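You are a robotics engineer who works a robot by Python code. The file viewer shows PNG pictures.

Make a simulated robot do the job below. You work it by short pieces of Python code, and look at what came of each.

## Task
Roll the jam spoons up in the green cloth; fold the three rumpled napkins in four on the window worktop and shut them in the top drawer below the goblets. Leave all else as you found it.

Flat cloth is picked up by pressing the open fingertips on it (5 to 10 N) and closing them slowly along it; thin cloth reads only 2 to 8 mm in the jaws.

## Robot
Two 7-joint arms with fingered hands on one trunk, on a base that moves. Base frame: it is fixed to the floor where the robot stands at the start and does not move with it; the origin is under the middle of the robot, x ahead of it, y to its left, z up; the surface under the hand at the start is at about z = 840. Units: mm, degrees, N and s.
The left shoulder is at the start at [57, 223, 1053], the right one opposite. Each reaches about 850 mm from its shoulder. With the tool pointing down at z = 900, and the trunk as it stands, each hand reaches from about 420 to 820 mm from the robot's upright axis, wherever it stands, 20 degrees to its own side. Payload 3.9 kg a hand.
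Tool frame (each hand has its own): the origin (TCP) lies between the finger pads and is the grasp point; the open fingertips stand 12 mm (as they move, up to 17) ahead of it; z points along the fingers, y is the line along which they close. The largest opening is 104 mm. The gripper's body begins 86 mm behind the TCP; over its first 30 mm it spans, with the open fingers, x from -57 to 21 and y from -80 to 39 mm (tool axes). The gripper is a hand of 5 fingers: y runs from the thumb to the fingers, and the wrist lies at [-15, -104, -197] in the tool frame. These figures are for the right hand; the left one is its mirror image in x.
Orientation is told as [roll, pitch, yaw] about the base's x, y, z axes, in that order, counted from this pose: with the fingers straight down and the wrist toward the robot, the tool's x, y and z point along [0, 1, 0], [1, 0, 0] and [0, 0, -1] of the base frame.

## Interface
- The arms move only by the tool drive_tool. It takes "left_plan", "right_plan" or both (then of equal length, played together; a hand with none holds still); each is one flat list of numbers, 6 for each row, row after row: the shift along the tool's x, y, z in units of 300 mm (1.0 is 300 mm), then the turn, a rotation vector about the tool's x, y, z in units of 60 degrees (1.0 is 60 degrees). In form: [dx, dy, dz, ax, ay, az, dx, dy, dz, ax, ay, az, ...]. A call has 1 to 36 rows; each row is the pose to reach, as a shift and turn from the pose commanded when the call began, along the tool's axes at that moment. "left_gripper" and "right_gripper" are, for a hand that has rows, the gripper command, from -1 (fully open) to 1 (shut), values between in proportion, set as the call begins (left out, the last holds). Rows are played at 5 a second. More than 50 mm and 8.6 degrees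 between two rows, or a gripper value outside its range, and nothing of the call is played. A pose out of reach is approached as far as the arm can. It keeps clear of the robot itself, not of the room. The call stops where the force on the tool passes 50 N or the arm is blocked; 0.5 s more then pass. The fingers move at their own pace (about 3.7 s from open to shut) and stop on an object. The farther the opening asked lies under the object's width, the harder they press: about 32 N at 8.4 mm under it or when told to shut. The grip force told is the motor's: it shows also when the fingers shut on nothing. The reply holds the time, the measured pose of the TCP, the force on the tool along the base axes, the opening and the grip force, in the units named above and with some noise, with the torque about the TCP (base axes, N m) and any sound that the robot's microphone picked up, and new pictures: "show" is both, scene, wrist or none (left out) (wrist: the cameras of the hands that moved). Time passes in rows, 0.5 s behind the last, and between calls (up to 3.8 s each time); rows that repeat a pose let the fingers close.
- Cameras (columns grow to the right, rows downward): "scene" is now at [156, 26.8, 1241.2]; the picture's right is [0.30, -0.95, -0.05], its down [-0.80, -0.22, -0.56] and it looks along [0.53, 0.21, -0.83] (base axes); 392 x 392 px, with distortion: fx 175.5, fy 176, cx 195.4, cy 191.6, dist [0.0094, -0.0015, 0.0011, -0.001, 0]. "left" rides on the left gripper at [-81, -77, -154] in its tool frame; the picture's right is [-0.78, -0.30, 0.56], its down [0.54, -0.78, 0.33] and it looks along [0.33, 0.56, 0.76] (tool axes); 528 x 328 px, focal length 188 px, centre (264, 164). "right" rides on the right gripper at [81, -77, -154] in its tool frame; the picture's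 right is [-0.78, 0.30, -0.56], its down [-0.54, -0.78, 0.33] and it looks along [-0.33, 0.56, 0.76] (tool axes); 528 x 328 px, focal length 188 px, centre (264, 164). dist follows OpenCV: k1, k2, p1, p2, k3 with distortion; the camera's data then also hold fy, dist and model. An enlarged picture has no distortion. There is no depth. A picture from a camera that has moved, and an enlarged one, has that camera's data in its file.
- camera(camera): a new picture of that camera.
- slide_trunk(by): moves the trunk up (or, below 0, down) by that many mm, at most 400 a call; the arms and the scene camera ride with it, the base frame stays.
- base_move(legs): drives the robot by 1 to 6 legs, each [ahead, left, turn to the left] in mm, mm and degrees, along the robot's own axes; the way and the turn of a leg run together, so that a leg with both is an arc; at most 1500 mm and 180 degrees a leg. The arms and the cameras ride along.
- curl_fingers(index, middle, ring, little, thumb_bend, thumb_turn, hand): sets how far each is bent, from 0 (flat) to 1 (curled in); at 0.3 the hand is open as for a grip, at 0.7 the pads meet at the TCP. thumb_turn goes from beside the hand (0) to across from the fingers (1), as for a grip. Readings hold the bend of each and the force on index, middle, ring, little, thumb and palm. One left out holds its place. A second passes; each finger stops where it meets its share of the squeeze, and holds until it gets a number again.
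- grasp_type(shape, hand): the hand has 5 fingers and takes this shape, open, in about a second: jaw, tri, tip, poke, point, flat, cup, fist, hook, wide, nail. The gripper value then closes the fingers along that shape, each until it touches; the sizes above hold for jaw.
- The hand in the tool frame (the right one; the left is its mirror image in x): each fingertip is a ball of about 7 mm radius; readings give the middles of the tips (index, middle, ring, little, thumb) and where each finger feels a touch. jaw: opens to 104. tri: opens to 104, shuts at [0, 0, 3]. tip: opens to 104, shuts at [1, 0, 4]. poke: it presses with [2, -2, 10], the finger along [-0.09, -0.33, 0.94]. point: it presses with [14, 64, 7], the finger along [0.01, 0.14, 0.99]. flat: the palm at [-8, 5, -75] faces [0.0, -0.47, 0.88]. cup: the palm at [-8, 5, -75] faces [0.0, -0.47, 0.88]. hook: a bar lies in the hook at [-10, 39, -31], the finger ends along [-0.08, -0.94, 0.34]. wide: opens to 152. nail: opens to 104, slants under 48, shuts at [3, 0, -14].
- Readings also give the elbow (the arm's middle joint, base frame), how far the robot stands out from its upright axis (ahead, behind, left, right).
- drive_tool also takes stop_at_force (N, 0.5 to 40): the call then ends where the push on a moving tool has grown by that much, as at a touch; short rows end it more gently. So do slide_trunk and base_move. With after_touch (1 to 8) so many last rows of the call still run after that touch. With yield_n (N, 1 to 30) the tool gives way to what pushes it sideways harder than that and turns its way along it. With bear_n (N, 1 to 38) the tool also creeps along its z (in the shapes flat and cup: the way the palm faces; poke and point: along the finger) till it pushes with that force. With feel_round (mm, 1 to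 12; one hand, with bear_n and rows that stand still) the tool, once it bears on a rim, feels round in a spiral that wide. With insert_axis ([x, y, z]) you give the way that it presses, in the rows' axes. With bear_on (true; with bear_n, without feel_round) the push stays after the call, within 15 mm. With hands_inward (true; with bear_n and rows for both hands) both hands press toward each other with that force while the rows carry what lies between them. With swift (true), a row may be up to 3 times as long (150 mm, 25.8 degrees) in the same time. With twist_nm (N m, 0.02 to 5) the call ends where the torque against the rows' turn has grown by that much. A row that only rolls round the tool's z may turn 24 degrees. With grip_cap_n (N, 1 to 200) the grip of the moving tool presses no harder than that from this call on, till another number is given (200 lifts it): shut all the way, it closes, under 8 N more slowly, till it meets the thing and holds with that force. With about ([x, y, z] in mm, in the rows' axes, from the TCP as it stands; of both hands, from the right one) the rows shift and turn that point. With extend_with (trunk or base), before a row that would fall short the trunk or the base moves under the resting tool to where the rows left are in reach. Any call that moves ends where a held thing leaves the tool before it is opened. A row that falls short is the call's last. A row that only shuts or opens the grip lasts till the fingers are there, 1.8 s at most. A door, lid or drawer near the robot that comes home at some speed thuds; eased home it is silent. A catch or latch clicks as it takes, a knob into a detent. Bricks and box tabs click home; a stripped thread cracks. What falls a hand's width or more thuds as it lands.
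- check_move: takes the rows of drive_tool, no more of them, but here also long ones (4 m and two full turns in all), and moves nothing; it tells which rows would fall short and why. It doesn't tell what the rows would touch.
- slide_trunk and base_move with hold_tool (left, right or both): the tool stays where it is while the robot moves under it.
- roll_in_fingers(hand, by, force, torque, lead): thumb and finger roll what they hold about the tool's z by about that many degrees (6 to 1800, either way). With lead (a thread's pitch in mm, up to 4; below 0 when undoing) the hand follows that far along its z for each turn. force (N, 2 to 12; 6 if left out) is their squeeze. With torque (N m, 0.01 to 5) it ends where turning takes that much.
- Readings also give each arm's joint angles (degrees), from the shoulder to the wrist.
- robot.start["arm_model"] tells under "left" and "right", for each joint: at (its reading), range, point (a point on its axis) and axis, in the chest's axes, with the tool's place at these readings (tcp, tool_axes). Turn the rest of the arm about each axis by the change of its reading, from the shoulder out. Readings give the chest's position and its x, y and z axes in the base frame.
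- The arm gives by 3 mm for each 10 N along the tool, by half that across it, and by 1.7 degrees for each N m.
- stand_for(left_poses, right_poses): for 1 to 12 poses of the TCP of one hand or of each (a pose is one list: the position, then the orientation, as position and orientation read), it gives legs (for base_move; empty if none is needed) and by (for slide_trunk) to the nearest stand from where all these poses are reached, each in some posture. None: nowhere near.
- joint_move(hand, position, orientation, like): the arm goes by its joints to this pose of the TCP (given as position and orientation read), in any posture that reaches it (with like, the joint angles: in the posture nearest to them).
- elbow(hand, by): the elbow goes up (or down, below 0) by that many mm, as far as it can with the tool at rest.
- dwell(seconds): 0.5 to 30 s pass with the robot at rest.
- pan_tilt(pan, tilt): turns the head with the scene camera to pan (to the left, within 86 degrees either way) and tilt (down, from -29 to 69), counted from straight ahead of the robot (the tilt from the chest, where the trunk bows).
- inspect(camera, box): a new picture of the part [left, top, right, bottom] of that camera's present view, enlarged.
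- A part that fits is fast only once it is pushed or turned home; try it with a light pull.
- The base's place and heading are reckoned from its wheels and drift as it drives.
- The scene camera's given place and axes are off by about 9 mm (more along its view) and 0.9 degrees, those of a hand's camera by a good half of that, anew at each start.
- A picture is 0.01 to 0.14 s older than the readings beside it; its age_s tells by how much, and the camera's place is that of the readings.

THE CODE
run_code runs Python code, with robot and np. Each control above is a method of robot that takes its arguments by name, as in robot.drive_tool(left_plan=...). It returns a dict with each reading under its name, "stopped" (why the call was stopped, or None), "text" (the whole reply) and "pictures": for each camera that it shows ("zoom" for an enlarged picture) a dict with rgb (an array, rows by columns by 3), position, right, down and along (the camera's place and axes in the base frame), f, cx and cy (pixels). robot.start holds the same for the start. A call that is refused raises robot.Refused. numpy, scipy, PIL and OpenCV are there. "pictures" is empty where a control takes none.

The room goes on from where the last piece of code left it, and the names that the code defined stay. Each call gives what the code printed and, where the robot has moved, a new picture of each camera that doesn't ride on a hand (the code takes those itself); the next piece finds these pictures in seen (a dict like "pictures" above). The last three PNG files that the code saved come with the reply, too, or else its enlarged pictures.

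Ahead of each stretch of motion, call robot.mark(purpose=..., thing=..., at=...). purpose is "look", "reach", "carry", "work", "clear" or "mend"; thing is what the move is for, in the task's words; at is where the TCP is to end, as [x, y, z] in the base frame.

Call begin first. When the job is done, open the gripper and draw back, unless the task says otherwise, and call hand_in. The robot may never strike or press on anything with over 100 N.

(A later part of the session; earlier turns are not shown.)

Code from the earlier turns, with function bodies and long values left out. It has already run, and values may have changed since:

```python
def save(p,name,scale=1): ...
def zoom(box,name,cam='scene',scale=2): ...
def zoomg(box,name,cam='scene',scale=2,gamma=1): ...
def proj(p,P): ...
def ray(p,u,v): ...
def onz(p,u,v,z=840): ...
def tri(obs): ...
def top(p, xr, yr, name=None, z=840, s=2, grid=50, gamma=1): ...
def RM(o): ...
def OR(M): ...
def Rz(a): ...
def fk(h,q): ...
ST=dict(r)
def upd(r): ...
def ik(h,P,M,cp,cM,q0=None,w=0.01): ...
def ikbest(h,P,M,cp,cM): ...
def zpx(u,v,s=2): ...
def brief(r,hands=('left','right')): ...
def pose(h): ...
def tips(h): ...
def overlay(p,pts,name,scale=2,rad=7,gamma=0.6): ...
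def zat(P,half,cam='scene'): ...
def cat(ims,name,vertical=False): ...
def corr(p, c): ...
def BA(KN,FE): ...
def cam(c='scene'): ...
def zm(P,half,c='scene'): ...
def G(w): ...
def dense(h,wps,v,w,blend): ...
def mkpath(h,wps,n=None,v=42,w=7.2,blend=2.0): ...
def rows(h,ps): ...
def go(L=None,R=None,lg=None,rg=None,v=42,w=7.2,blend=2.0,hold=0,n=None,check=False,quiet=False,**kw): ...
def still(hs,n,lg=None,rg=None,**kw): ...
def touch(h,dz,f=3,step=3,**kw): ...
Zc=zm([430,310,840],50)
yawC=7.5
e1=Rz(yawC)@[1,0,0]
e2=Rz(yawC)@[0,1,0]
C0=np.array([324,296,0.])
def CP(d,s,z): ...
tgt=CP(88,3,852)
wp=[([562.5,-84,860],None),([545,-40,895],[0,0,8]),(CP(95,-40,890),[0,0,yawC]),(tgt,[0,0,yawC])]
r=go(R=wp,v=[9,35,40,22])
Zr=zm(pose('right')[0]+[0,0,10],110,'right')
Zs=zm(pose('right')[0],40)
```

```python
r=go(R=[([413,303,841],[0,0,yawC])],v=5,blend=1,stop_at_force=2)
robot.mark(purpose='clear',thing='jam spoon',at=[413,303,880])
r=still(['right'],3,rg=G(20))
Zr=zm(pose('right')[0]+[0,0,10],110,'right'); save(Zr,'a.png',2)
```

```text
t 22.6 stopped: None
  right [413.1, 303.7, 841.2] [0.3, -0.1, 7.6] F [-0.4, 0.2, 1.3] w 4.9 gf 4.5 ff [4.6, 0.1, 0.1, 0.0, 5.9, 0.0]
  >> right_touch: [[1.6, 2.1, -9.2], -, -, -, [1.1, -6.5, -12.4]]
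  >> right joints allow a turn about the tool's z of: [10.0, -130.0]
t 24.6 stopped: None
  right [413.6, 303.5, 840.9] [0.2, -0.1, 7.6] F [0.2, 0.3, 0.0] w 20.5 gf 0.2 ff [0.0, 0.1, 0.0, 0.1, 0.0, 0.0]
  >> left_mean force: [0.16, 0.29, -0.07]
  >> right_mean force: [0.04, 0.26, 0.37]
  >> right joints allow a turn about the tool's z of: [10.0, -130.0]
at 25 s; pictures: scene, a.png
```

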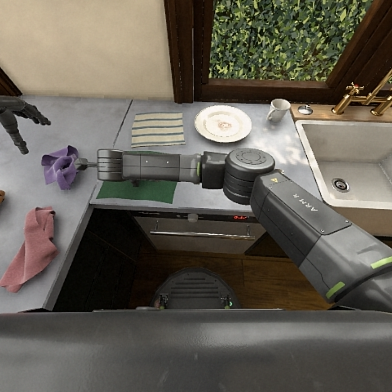

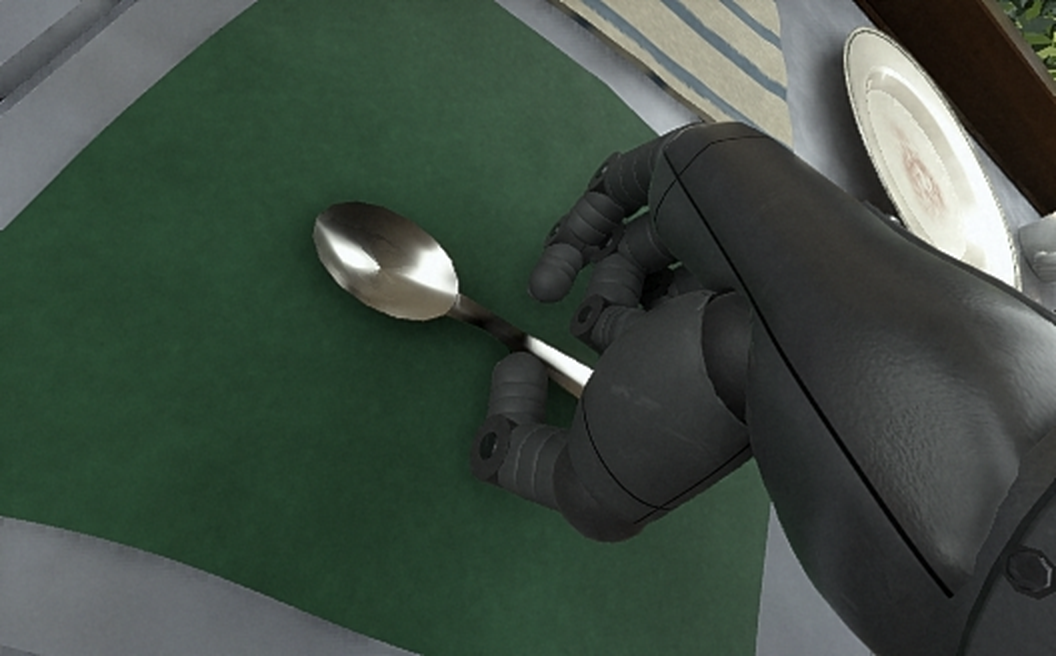

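```python
robot.mark(purpose='reach',thing='jam spoon',at=[534.3,-138,834])
r=go(R=[([413,303,875],None),([525,-110,890],[0,0,12]),([534.3,-138,866],[0,0,12]),([534.3,-138,841],[0,0,12])],v=[22,42,30,18],rg=G(24))
Zr=zm(pose('right')[0]+[0,0,5],80,'right'); overlay(Zr,tips('right'),'a.png')
Zc=zm([430,310,840],50); top(Zc,(280,600),(140,480),'b.png',z=845,s=3,grid=20)
```

```text
t 29.1 stopped: None
  right [532.7, -138.5, 841.0] [0.0, 0.1, 11.6] F [0.3, 0.4, 0.1] w 23.2 gf 0.0 ff [0.1, 0.1, 0.0, 0.0, 0.0, 0.1]
  >> right joints allow a turn about the tool's z of: [130.0, -200.0]
at 29 s; pictures: scene, a.png, b.png
```

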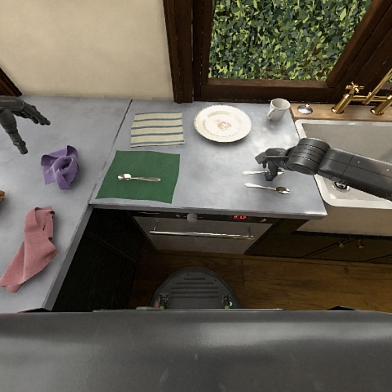

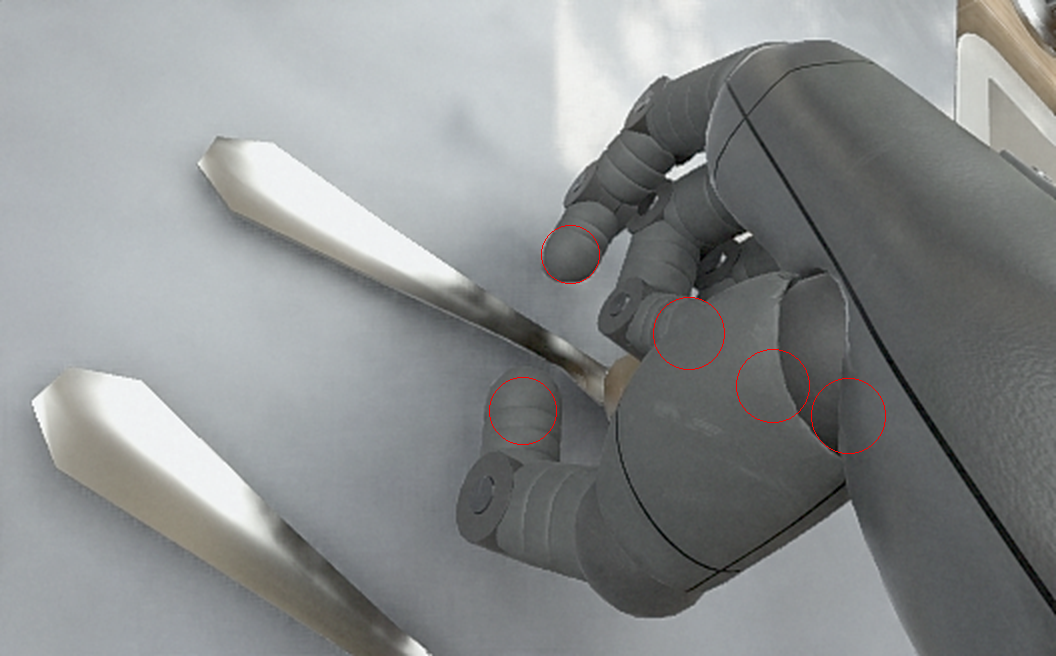

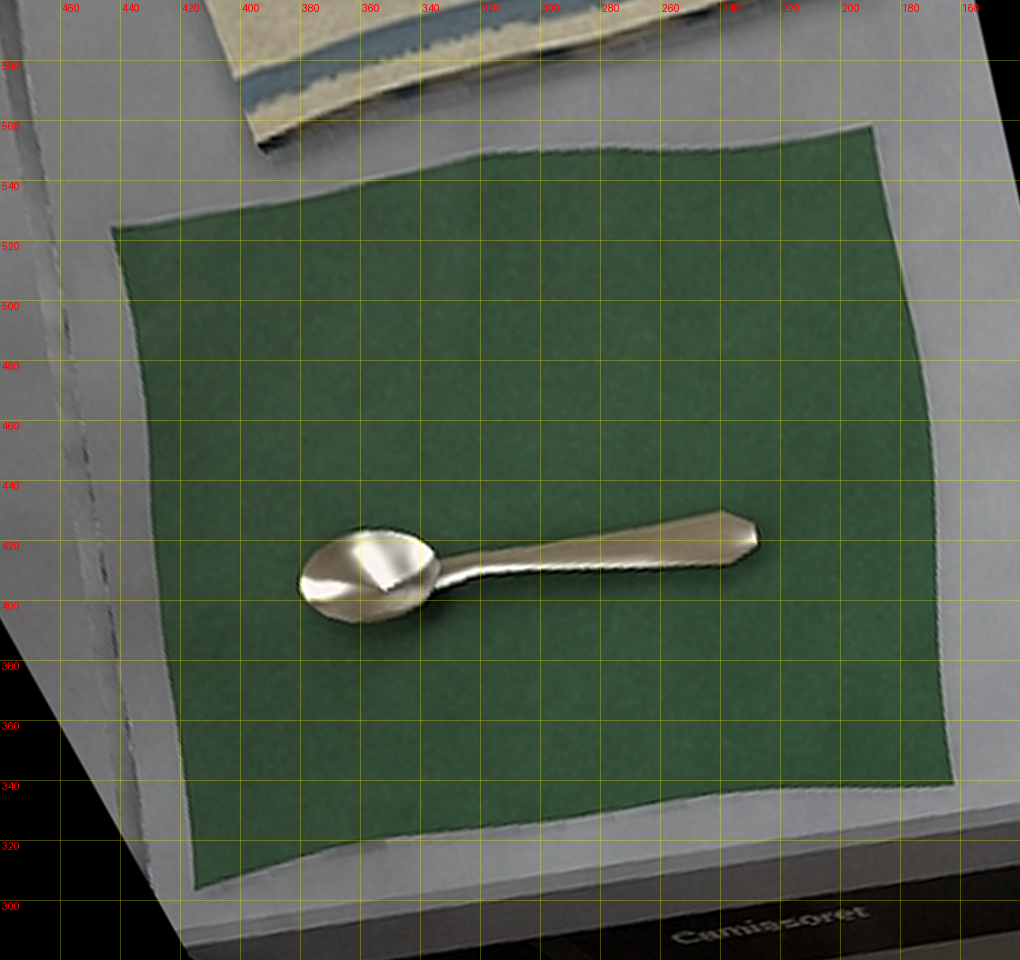

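```python
r=touch('right',-13,3,step=2.2)
r=still(['right'],5,rg=1,grip_cap_n=5,bear_n=3)
if 3<r['right_width']<12:
    P=pose('right')[0]
    robot.mark(purpose='carry',thing='jam spoon',at=[393,291,844])
    r=go(R=[(P+[0,0,26],None),([520,-90,895],[0,0,11]),([400,250,892],[0,0,yawC]),([393,291,856],[0,0,yawC])],v=[9,35,40,22])
Zr=zm(pose('right')[0]+[0,0,10],110,'right'); save(Zr,'a.png',2)
```

```text
t 30.8 stopped: stopped in row 6 (right hand): the force on the tool changed by as much as was asked; the commanded pose now lies on the row's line, as far along as the tool got
  right [532.9, -138.9, 833.2] [-0.1, 0.2, 12.1] F [0.2, 0.1, 0.3] w 23.8 gf 0.1 ff [0.1, 0.0, 0.1, 0.1, 0.1, 0.1]
  >> right joints allow a turn about the tool's z of: [130.0, -200.0]
  >> stopped in row 6 (right hand): the force on the tool changed by as much as was asked; the commanded pose now lies on the row's line, as far along as the tool got
t 33.5 stopped: None
  right [533.0, -138.5, 832.5] [0.0, 0.0, 12.1] F [0.5, 0.7, 3.2] w 5.7 gf 5.7 ff [6.9, 0.1, 0.1, 0.0, 4.7, 0.1]
  >> left_mean force: [-0.02, 0.39, -0.1]
  >> right_mean force: [0.53, 0.69, 3.26]
  >> right_touch: [[5.0, 6.3, -11.9], -, -, -, [3.7, -7.3, -14.7]]
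  >> right joints allow a turn about the tool's z of: [130.0, -200.0]
t 38.2 stopped: None
  right [394.0, 291.9, 854.5] [-0.1, 0.1, 7.6] F [0.3, 0.0, -0.3] w 5.1 gf 4.8 ff [3.8, 0.0, 0.0, 0.1, 3.8, 0.0]
  >> right_touch: [[3.7, 2.2, -14.7], -, -, -, [4.2, -6.4, -14.6]]
  >> right joints allow a turn about the tool's z of: [20.0, -140.0]
at 38 s; pictures: scene, a.png
```

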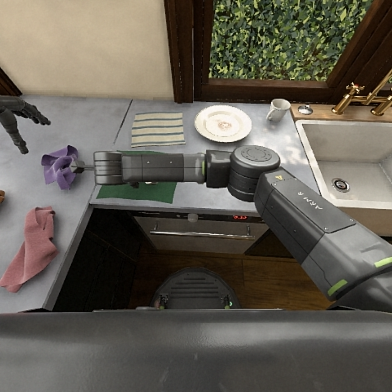

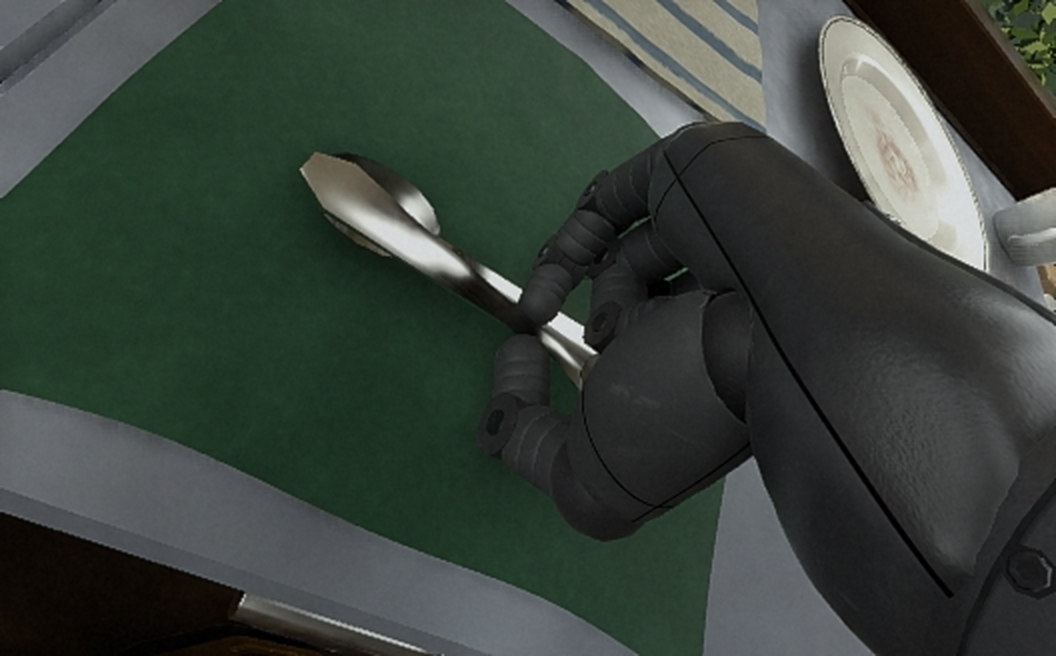

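```python
r=go(R=[([393,291,842],[0,0,yawC])],v=5,blend=1,stop_at_force=2)
robot.mark(purpose='clear',thing='jam spoon',at=[393,291,880])
r=still(['right'],2,rg=G(17))
Zr=zm(pose('right')[0]+[0,0,10],110,'right'); save(Zr,'c.png',2)
robot.mark(purpose='reach',thing='jam spoon',at=[464,-151.7,834])
r=go(R=[([393,291,880],None),([460,-120,890],[0,0,1]),([464.5,-151.7,866],[0,0,1]),([464.5,-151.7,841],[0,0,1])],v=[22,42,30,18],rg=G(24))
Zr=zm(pose('right')[0]+[0,0,5],80,'right'); overlay(Zr,tips('right'),'a.png')
Zc=zm([430,310,840],50); top(Zc,(280,600),(140,480),'b.png',z=845,s=3,grid=20)
```

```text
t 39.4 stopped: None
  right [393.2, 290.6, 842.2] [-0.1, 0.1, 7.6] F [0.2, 0.0, -0.2] w 4.9 gf 5.0 ff [3.9, 0.0, 0.1, 0.0, 4.0, 0.1]
  >> right_touch: [[4.0, 3.4, -14.4], -, -, -, [4.1, -7.8, -14.9]]
  >> right joints allow a turn about the tool's z of: [20.0, -140.0]
t 41.2 stopped: None
  right [393.2, 290.6, 842.5] [-0.1, 0.1, 7.5] F [0.1, 0.0, 0.2] w 16.7 gf 0.0 ff [0.0, 0.1, 0.1, 0.0, 0.0, 0.0]
  >> left_mean force: [-0.21, 0.35, 0.0]
  >> right_mean force: [0.17, -0.02, -0.04]
  >> right joints allow a turn about the tool's z of: [20.0, -140.0]
t 45.6 stopped: None
  right [462.4, -152.4, 839.4] [0.2, 0.1, 1.0] F [0.3, 0.1, 0.0] w 24.3 gf 0.0 ff [0.1, 0.0, 0.0, 0.1, 0.0, 0.0]
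  >> right joints allow a turn about the tool's z of: [100.0, -240.0]
at 46 s; pictures: scene, c.png, a.png, b.png
```

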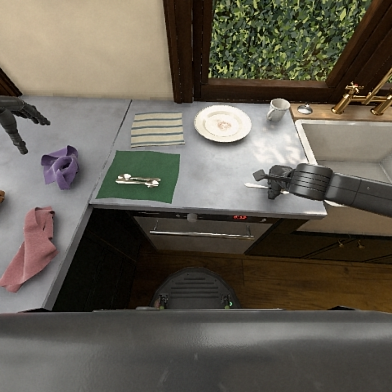

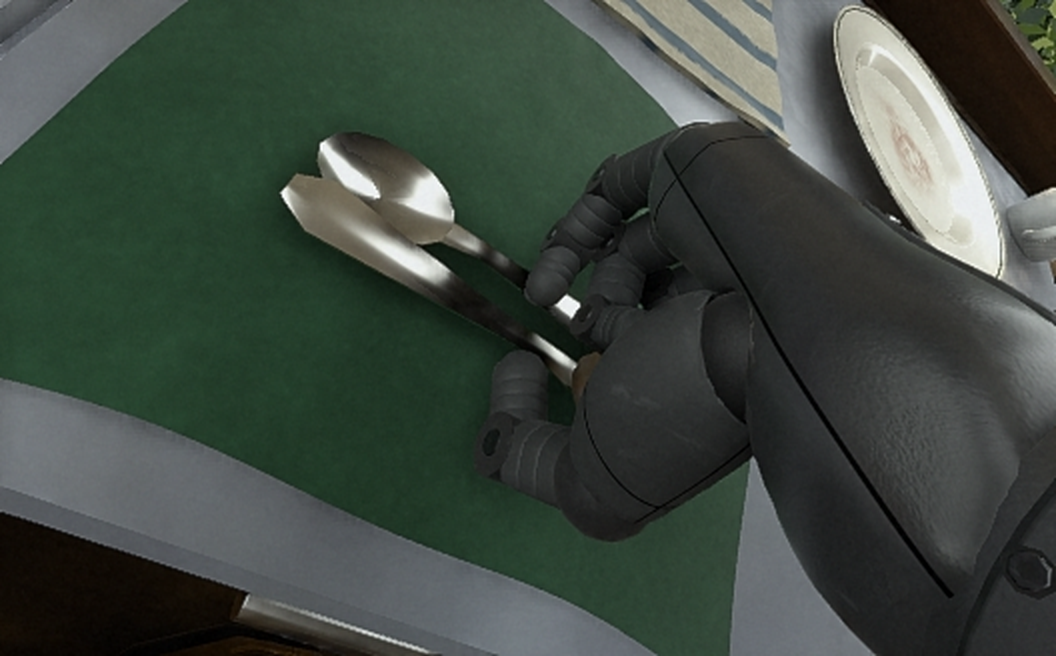

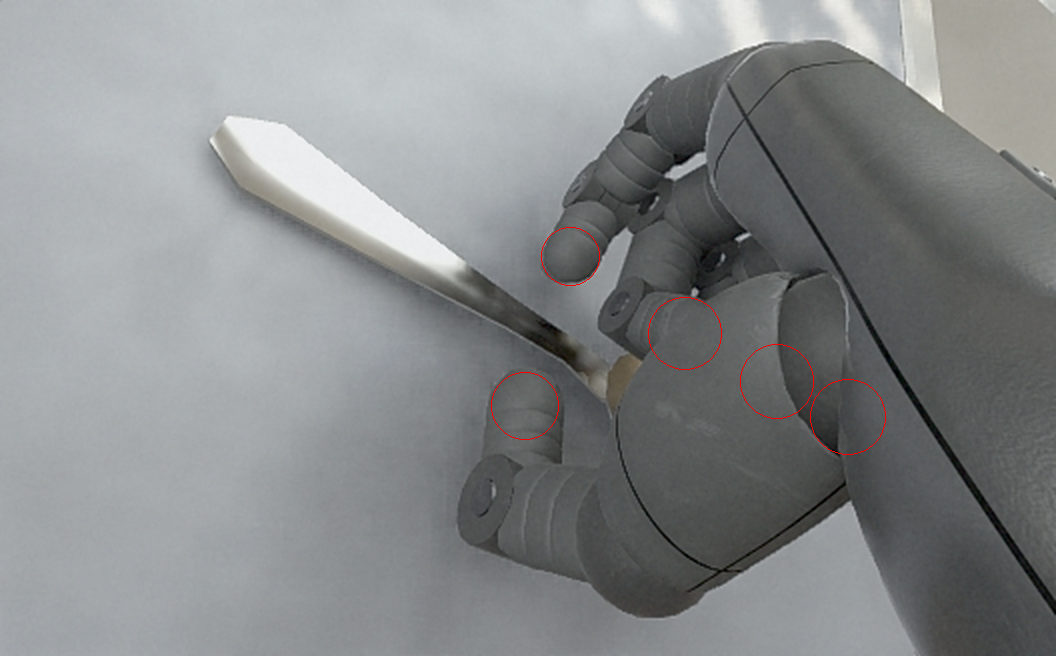

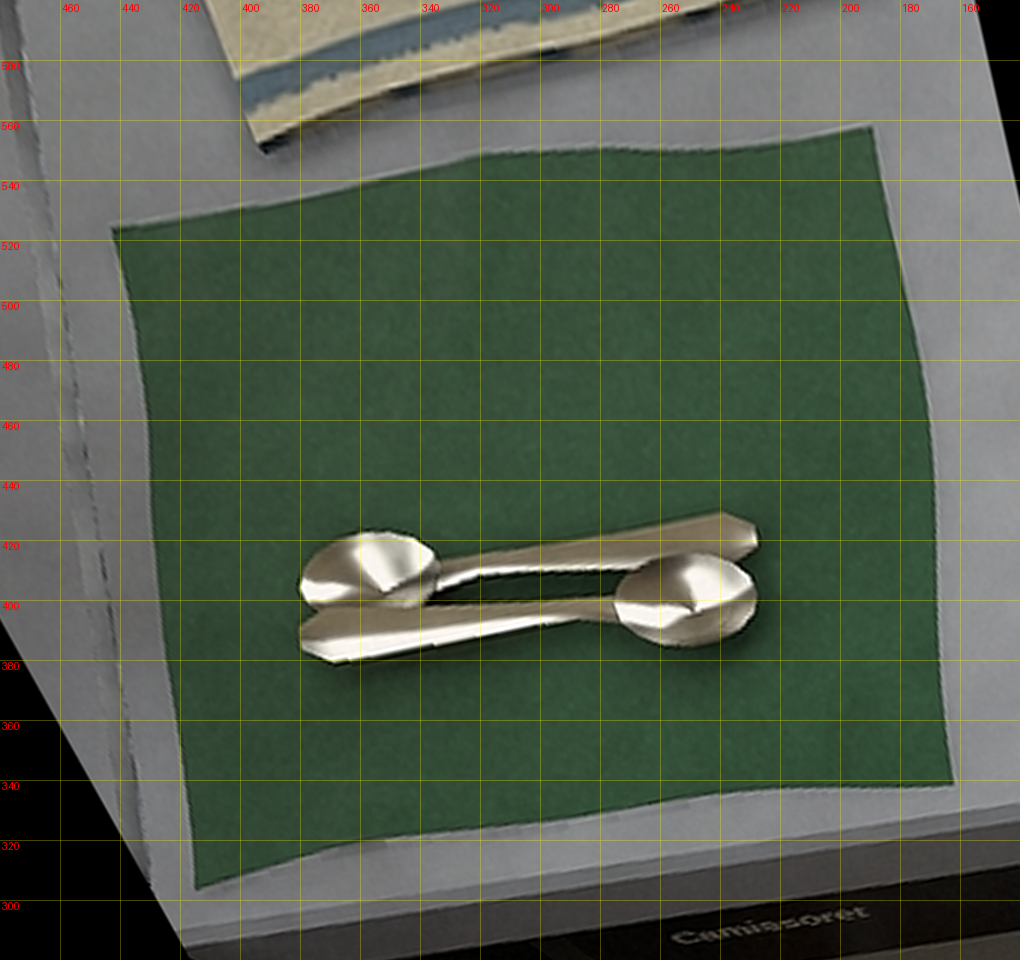

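```python
r=touch('right',-12,3,step=2.2)
r=still(['right'],5,rg=1,grip_cap_n=5,bear_n=3)
if 3<r['right_width']<12:
    P=pose('right')[0]
    robot.mark(purpose='carry',thing='jam spoon',at=[400,295,849])
    r=go(R=[(P+[0,0,26],None),([460,-100,895],[0,0,1]),([402,255,895],[0,0,2]),([399.5,294,862],[0,0,2])],v=[9,35,40,22])
Zr=zm(pose('right')[0]+[0,0,10],110,'right'); save(Zr,'a.png',2)
```

```text
t 47.3 stopped: stopped in row 6 (right hand): the force on the tool changed by as much as was asked; the commanded pose now lies on the row's line, as far along as the tool got
  right [462.8, -152.1, 833.1] [0.2, 0.0, 1.0] F [0.0, 0.4, 0.9] w 24.0 gf 0.1 ff [1.0, 0.1, 0.0, 0.0, 0.0, 0.1]
  >> right_touch: [[5.4, 15.9, -6.7], -, -, -, -]
  >> right joints allow a turn about the tool's z of: [100.0, -240.0]
  >> stopped in row 6 (right hand): the force on the tool changed by as much as was asked; the commanded pose now lies on the row's line, as far along as the tool got
t 49.5 stopped: None
  right [462.6, -151.6, 832.3] [0.2, -0.1, 1.0] F [0.3, -0.8, 3.5] w 6.2 gf 4.9 ff [7.5, 0.0, 0.0, 0.0, 4.9, 0.1]
  >> left_mean force: [-0.14, 0.08, 0.04]
  >> right_mean force: [0.36, -0.44, 2.29]
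  >> right_touch: [[4.4, 5.8, -11.3], -, -, -, [3.0, -6.9, -14.7]]
  >> right joints allow a turn about the tool's z of: [100.0, -240.0]
t 54.4 stopped: None
  right [401.6, 293.2, 859.6] [-0.1, 0.2, 1.4] F [0.2, 0.0, -0.2] w 5.7 gf 4.9 ff [3.4, 0.0, 0.0, 0.0, 3.5, 0.0]
  >> right_touch: [[3.5, 3.4, -14.1], -, -, -, [3.5, -7.0, -15.5]]
  >> right joints allow a turn about the tool's z of: [10.0, -140.0]
at 54 s; pictures: scene, a.png
```

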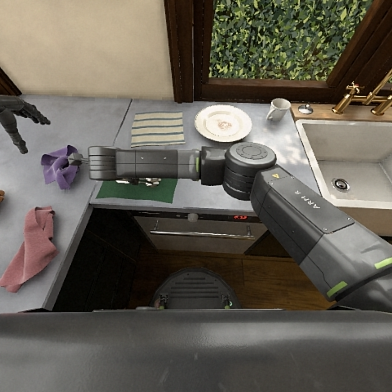

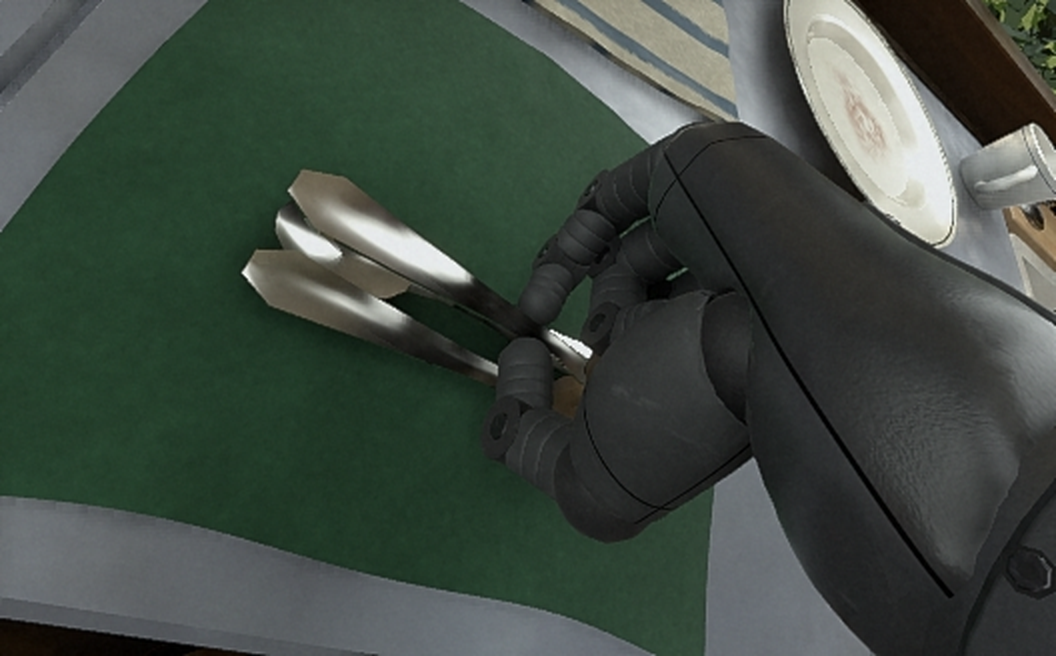

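```python
r=go(R=[([400.5,293.5,847],[0,0,2])],v=5,blend=1,stop_at_force=1.5)
robot.mark(purpose='clear',thing='jam spoon',at=[400,293,890])
r=still(['right'],2,rg=G(17))
r=go(R=[([400,293,885],None),([375,215,900],[0,0,45])],v=[22,40])
Zc=zm([430,310,840],50); top(Zc,(280,600),(140,480),'b.png',z=845,s=3,grid=20); save(Zc,'a.png',2)
cp=np.array(ST['chest position']); cM=np.array(ST['chest axes']).T
for h,P,o in [('right',[348,195,850],[0,0,97.5]),('right',[348,195,850],[0,0,70]),('right',[450,210,855],[0,0,97.5]),('right',[450,210,855],[-30,0,97.5]),('left',[320,390,850],[0,0,-82.5]),('left',[425,400,855],[0,0,-82.5]),('left',[320,390,850],[0,0,-55])]:
    print(h,P,o,ikbest(h,P,RM(o),cp,cM))
```

```text
t 55.6 stopped: None
  right [400.2, 293.7, 847.4] [-0.2, -0.2, 2.4] F [0.2, 0.1, -0.1] w 5.7 gf 5.3 ff [3.5, 0.0, 0.1, 0.1, 3.5, 0.0]
  >> right_touch: [[4.1, 2.9, -14.1], -, -, -, [2.9, -7.1, -15.2]]
  >> right joints allow a turn about the tool's z of: [10.0, -140.0]
t 57.2 stopped: None
  right [400.6, 293.7, 847.5] [-0.2, -0.2, 2.4] F [0.2, 0.0, 0.1] w 17.8 gf 0.0 ff [0.1, 0.0, 0.0, 0.1, 0.1, 0.0]
  >> left_mean force: [-0.2, -0.01, 0.06]
  >> right_mean force: [0.19, 0.0, 0.03]
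  >> right joints allow a turn about the tool's z of: [10.0, -140.0]
t 59.5 stopped: None
  right [375.0, 215.5, 900.0] [0.1, -0.3, 44.9] F [0.3, 0.1, -0.1] w 17.8 gf 0.0 ff [0.0, 0.0, 0.0, 0.0, 0.0, 0.0]
  >> right joints allow a turn about the tool's z of: [110.0, -160.0]
right [348, 195, 850] [0, 0, 97.5] (array([ 66.2,  16.5, -79.2,  99.5,  69.7, -59.6,  -7.2]), np.float64(0.0005931010748182392), array([ 364.9, -208.5, 1021.7]), np.float64(39.47173118777516))
right [348, 195, 850] [0, 0, 70] (array([ 66.5,  16.4, -83.3, 108. ,  45.8, -64.8,  34.2]), np.float64(0.0009213075576894679), array([ 365. , -207.9, 1021.9]), np.float64(35.99240494185419))
right [450, 210, 855] [0, 0, 97.5] (array([ 70. ,  11. , -75. ,  75.6,  82.6, -60.4, -28.4]), np.float64(0.0010396109777914063), array([ 372.4, -175.4, 1040.3]), np.float64(33.96441137358177))
right [450, 210, 855] [-30, 0, 97.5] (array([ 66.1,  16.3, -81.1,  97.8,  41. , -53.6,  -9.9]), np.float64(0.014801095528144603), array([ 364.2, -207.3, 1020.2]), np.float64(39.257731294243555))
left [320, 390, 850] [0, 0, -82.5] (array([ 50.8,  66.9, -56.4,  97.6, 109.5, -74.1, -74.3]), np.float64(0.001444308185462907), array([  24.4,  552.1, 1071.7]), np.float64(40.92856640004244))
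left [425, 400, 855] [0, 0, -82.5] (array([ 66.1,  50.1, -64.9,  71.4, 109.2, -80.8, -80.3]), np.float64(0.002010310923838793), array([ 123.7,  516.9, 1066.6]), np.float64(34.233659668435934))
left [320, 390, 850] [0, 0, -55] (array([ 37.1,  73.3, -45.5, 108.4,  99.4, -56.9, -46. ]), np.float64(0.007130929002244777), array([ -20. ,  557.9, 1078.5]), np.float64(35.60846144534804))
at 60 s; pictures: scene, b.png, a.png
```

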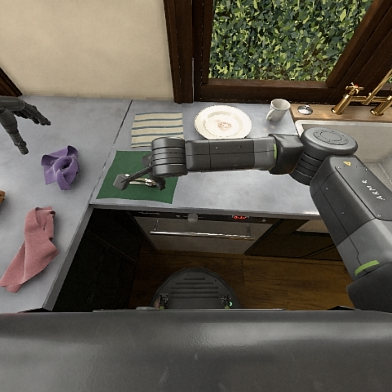

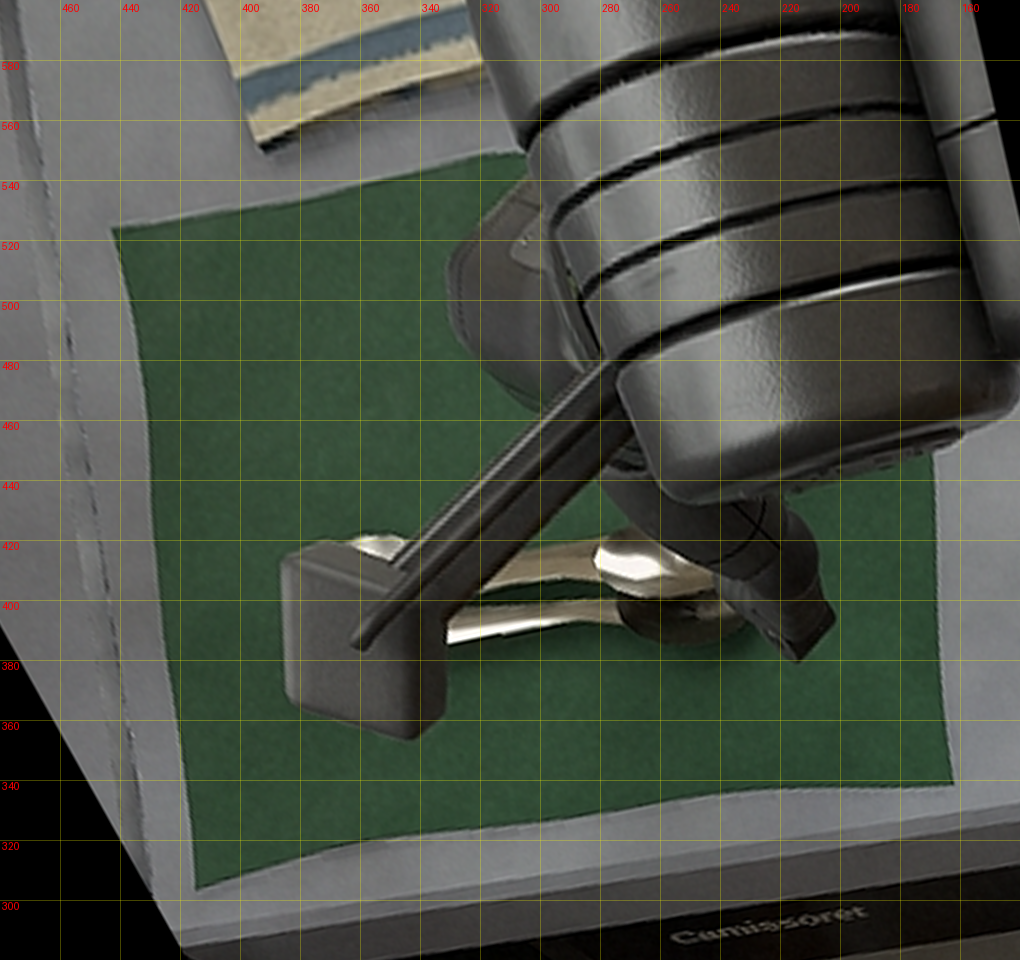

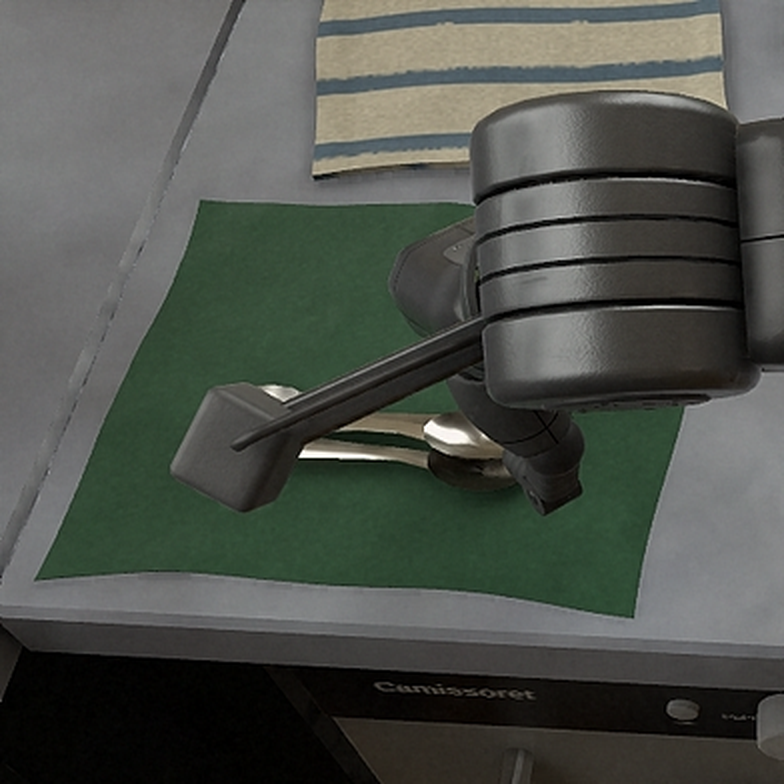

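```python
robot.mark(purpose='reach',thing='green cloth, near edge',at=[348,197,851])
upd(robot.grasp_type(shape='tip',hand='right')); upd(robot.grasp_type(shape='tip',hand='left'))
Lw=[([335,420,920],[0,0,-70]),([323,386,885],[0,0,-78]),([323,386,860],[0,0,-78])]
Rw=[([350,198,890],[0,0,88]),([348,197,880],[0,0,92]),([348,197,860],[0,0,92])]
go(L=Lw,R=Rw,check=True)
r=go(L=Lw,R=Rw,v=[40,30,18],lg=G(36),rg=G(36)); print(r['left_fingertips'],r['right_fingertips']); print(tips('left')[[0,4]],tips('right')[[0,4]])
Zl=zm(pose('left')[0],100,'left'); Zr=zm(pose('right')[0],100,'right')
cat([overlay(Zl,tips('left')[[0,4]],None,1.5),overlay(Zr,tips('right')[[0,4]],None,1.5)],'a.png')
Zc=zm([400,300,840],55); save(Zc,'b.png',2.5)
```

```text
15 rows; every row is in reach
left fingertips at the last pose, as now bent (base frame): [[335.0, 330.0, 858.0], [331.0, 392.0, 903.0], [346.0, 399.0, 912.0], [357.0, 403.0, 917.0], [311.0, 444.0, 858.0]]
right fingertips at the last pose, as now bent (base frame): [[346.0, 251.0, 857.0], [357.0, 193.0, 907.0], [373.0, 190.0, 915.0], [385.0, 190.0, 922.0], [350.0, 137.0, 858.0]]
t 65.3 stopped: None
  left [323.0, 385.6, 859.5] [-0.2, -0.2, -77.8] F [0.0, 0.2, 0.3] w 35.1 gf 0.0 ff [0.0, 0.0, 0.0, 0.0, 0.0, 0.0]
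  right [348.0, 196.0, 859.4] [0.1, 0.3, 92.0] F [0.1, 0.0, 0.1] w 35.9 gf 0.0 ff [0.0, 0.1, 0.0, 0.0, 0.0, 0.0]
  >> left joints allow a turn about the tool's z of: [130.0, -140.0]
  >> right joints allow a turn about the tool's z of: [160.0, -170.0]
[[-0.6, 25.2, 3.2], [8.5, -3.8, -47.1], [25.7, -7.1, -54.6], [36.4, -8.5, -60.8], [0.5, -26.0, 3.3]] [[0.1, 25.2, 4.4], [-8.5, -2.3, -46.8], [-25.3, -7.3, -54.9], [-36.2, -8.6, -62.0], [-0.5, -26.1, 3.5]]
[[327.7 360.8 856.4]
 [318.  411.1 856.1]] [[347.  221.2 854.9]
 [349.4 169.9 856. ]]
at 65 s; pictures: scene, a.png, b.png
```

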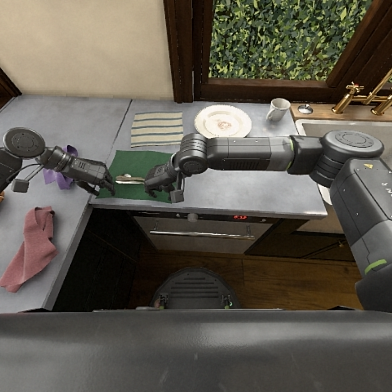

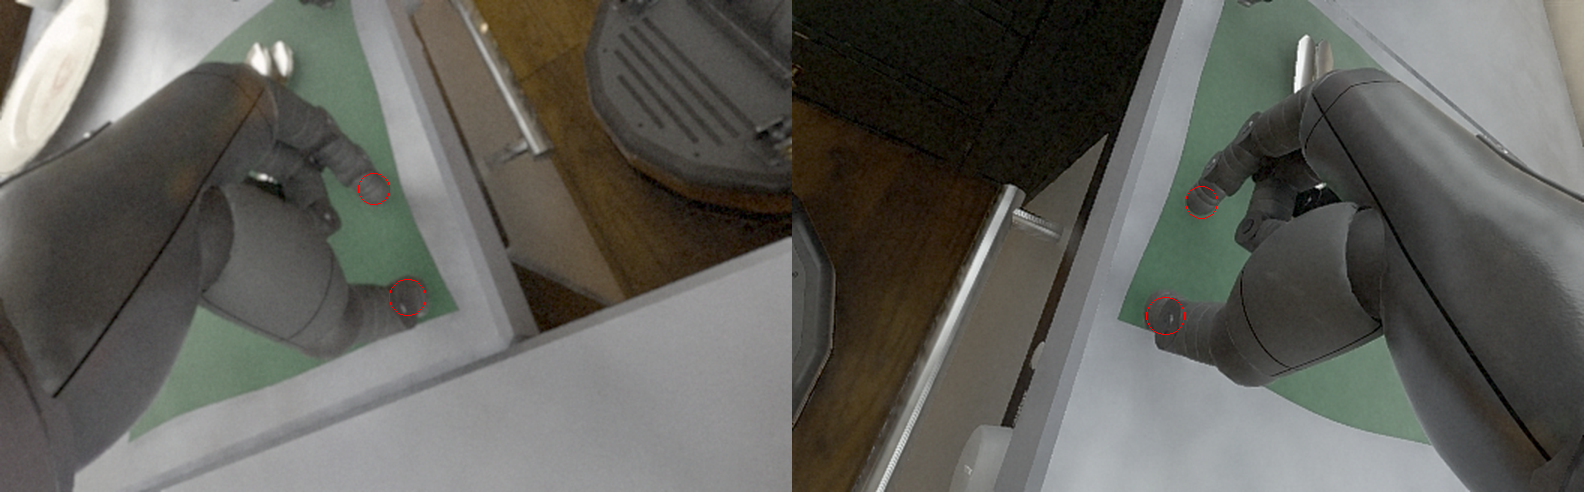

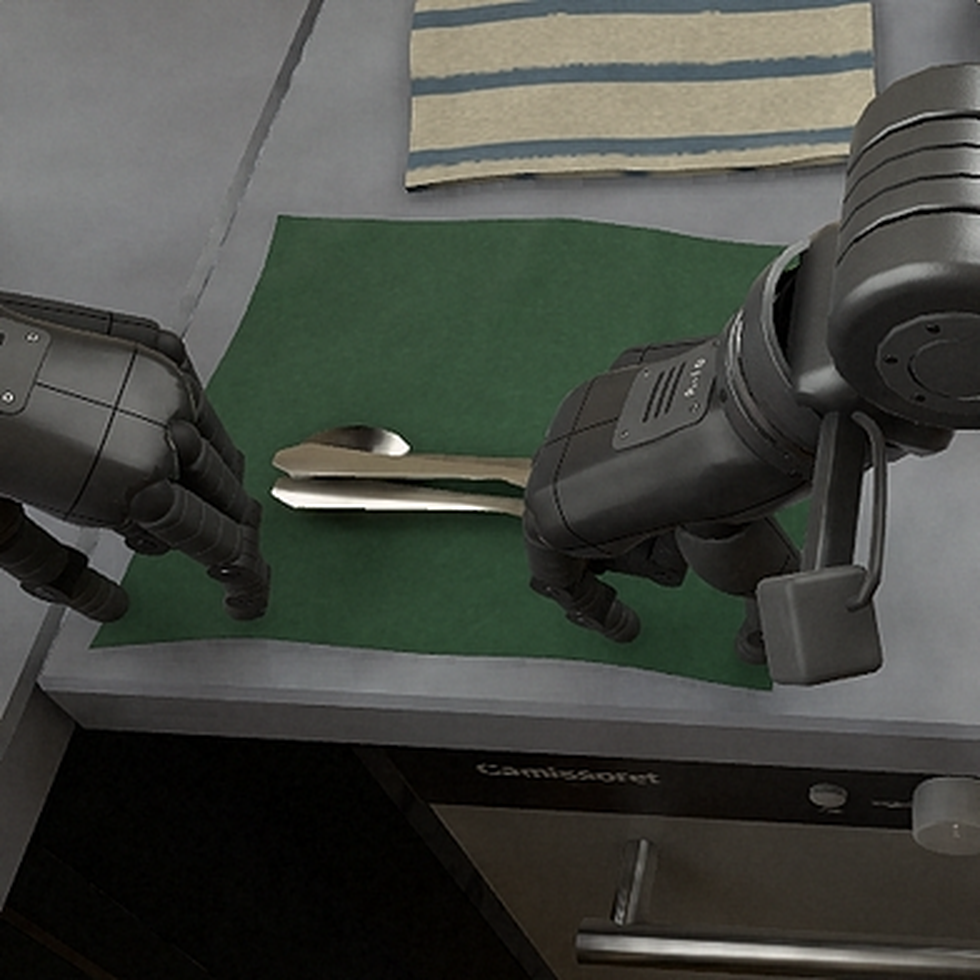

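```python
r=go(L=[([323,383,853],None)],R=[([348,200,853],None)],v=5,blend=1,hold=3,bear_n=6)
def shiftrows(d,n,m):
    o=[]
    for i in range(m): o+=list(np.array(d,float)*min(1,(i+1)/n)/300)+[0,0,0]
    return [float(x) for x in o]
robot.mark(purpose='work',thing='green cloth, near edge',at=[348,213,851])
r=robot.drive_tool(left_plan=shiftrows([0,13,0],6,9),right_plan=shiftrows([0,13,0],6,9),left_gripper=1,right_gripper=1,bear_n=6,grip_cap_n=20); brief(r)
Zl=zm(pose('left')[0],70,'left'); Zr=zm(pose('right')[0],70,'right')
cat([overlay(Zl,[],None,1.5),overlay(Zr,[],None,1.5)],'a.png')
Zc=zm([400,300,840],55); save(Zc,'b.png',2.5)
```

```text
t 67.1 stopped: None
  left [322.5, 383.5, 852.6] [0.2, 0.2, -78.1] F [-0.1, 1.5, 6.9] w 35.6 gf 0.1 ff [1.0, 0.0, 0.0, 0.0, 0.1, 0.0]
  right [347.1, 200.5, 852.2] [0.0, 0.1, 92.0] F [-1.0, -2.2, 7.1] w 32.4 gf 0.1 ff [5.0, 0.0, 0.0, 0.0, 0.0, 0.0]
  >> left_mean force: [-0.11, 1.43, 7.9]
  >> left_touch: [[-2.8, 26.1, 11.6], -, -, -, -]
  >> right_mean force: [-0.45, -2.1, 8.45]
  >> right_touch: [[2.8, 25.5, 12.6], -, -, -, -]
  >> left joints allow a turn about the tool's z of: [130.0, -140.0]
  >> right joints allow a turn about the tool's z of: [160.0, -160.0]
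t 69.5 stopped: None
  left [325.8, 369.9, 852.6] [0.1, 0.1, -78.1] F [0.4, -1.5, 2.8] w 0.0 gf 19.5 ff [0.1, 0.0, 0.0, 0.0, 0.0, 0.0]
  right [346.9, 214.5, 852.8] [0.0, 0.1, 91.9] F [-0.6, 0.5, 6.8] w 0.0 gf 19.8 ff [0.1, 0.0, 0.0, 0.1, 0.8, 0.1]
  >> left_mean force: [-0.06, -0.68, 4.94]
  >> right_mean force: [-0.12, 0.8, 6.8]
  >> right_touch: [-, -, -, -, [1.9, -11.5, 12.6]]
  >> left joints allow a turn about the tool's z of: [140.0, -140.0]
  >> right joints allow a turn about the tool's z of: [160.0, -120.0]
at 70 s; pictures: scene, a.png, b.png
```

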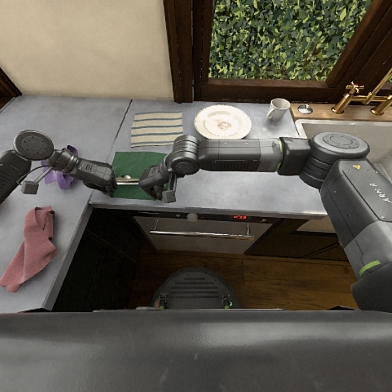

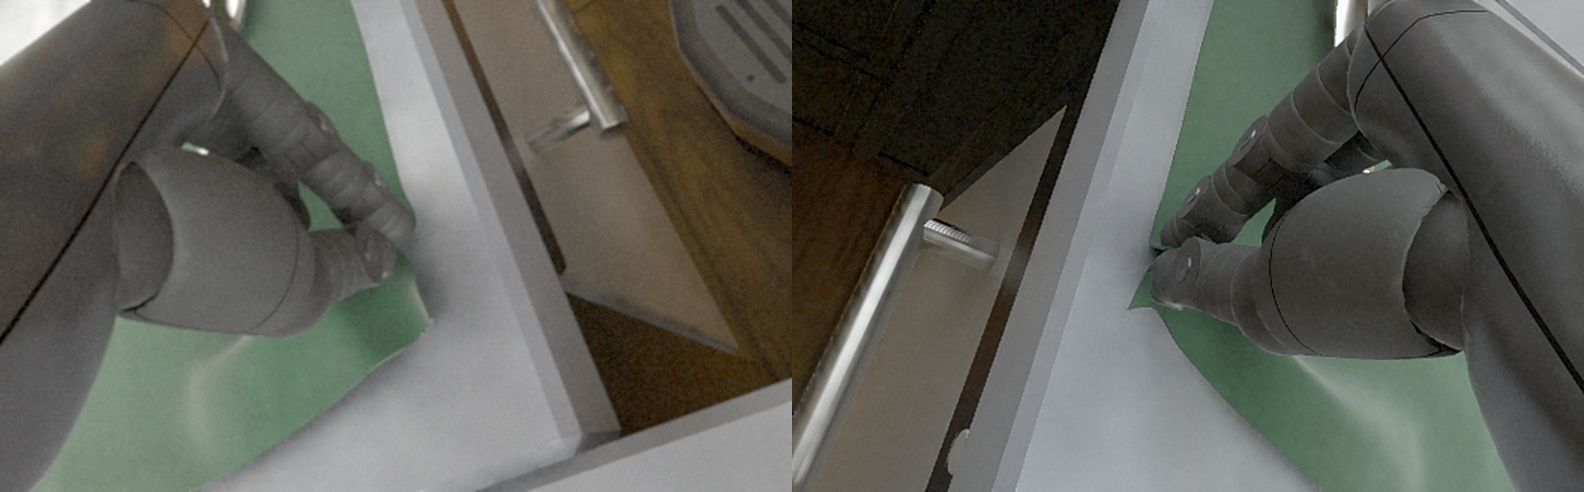

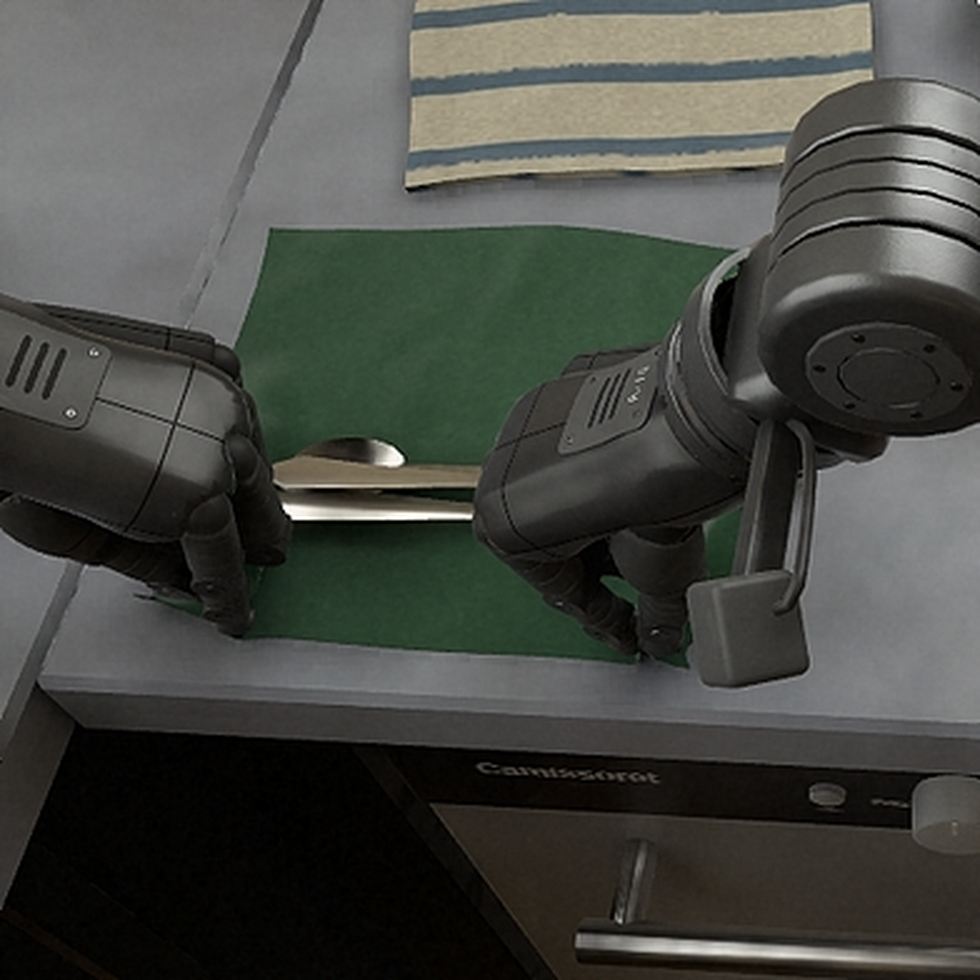

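```python
robot.mark(purpose='work',thing='green cloth, fold the edge over the spoons',at=[450,228,862])
PL,PR=pose('left')[0],pose('right')[0]
r=go(L=[(PL+[3,0,20],None),(PL+40*e1+[0,0,50],None)],R=[(PR+[3,1,20],None),(PR+32*e1+[0,2,50],None)],v=12)
Zl=zm(pose('left')[0]-[0,0,15],90,'left'); Zr=zm(pose('right')[0]-[0,0,15],90,'right')
cat([overlay(Zl,[],None,1.5),overlay(Zr,[],None,1.5)],'a.png')
Zc=zm([400,300,840],55); overlay(Zc,[],'b.png',2.5,gamma=.75)
```

```text
t 72.2 stopped: None
  left [365.5, 375.9, 901.4] [0.0, 0.2, -78.2] F [-0.2, -0.4, 0.2] w 0.0 gf 20.0 ff [0.0, 0.0, 0.1, 0.0, 0.0, 0.0]
  right [379.3, 219.9, 899.7] [0.0, 0.2, 92.0] F [0.2, 0.4, -0.3] w 0.0 gf 20.7 ff [0.1, 0.0, 0.2, 0.0, 0.0, 0.0]
  >> left joints allow a turn about the tool's z of: [130.0, -200.0]
  >> right joints allow a turn about the tool's z of: [150.0, -110.0]
at 72 s; pictures: scene, a.png, b.png
```

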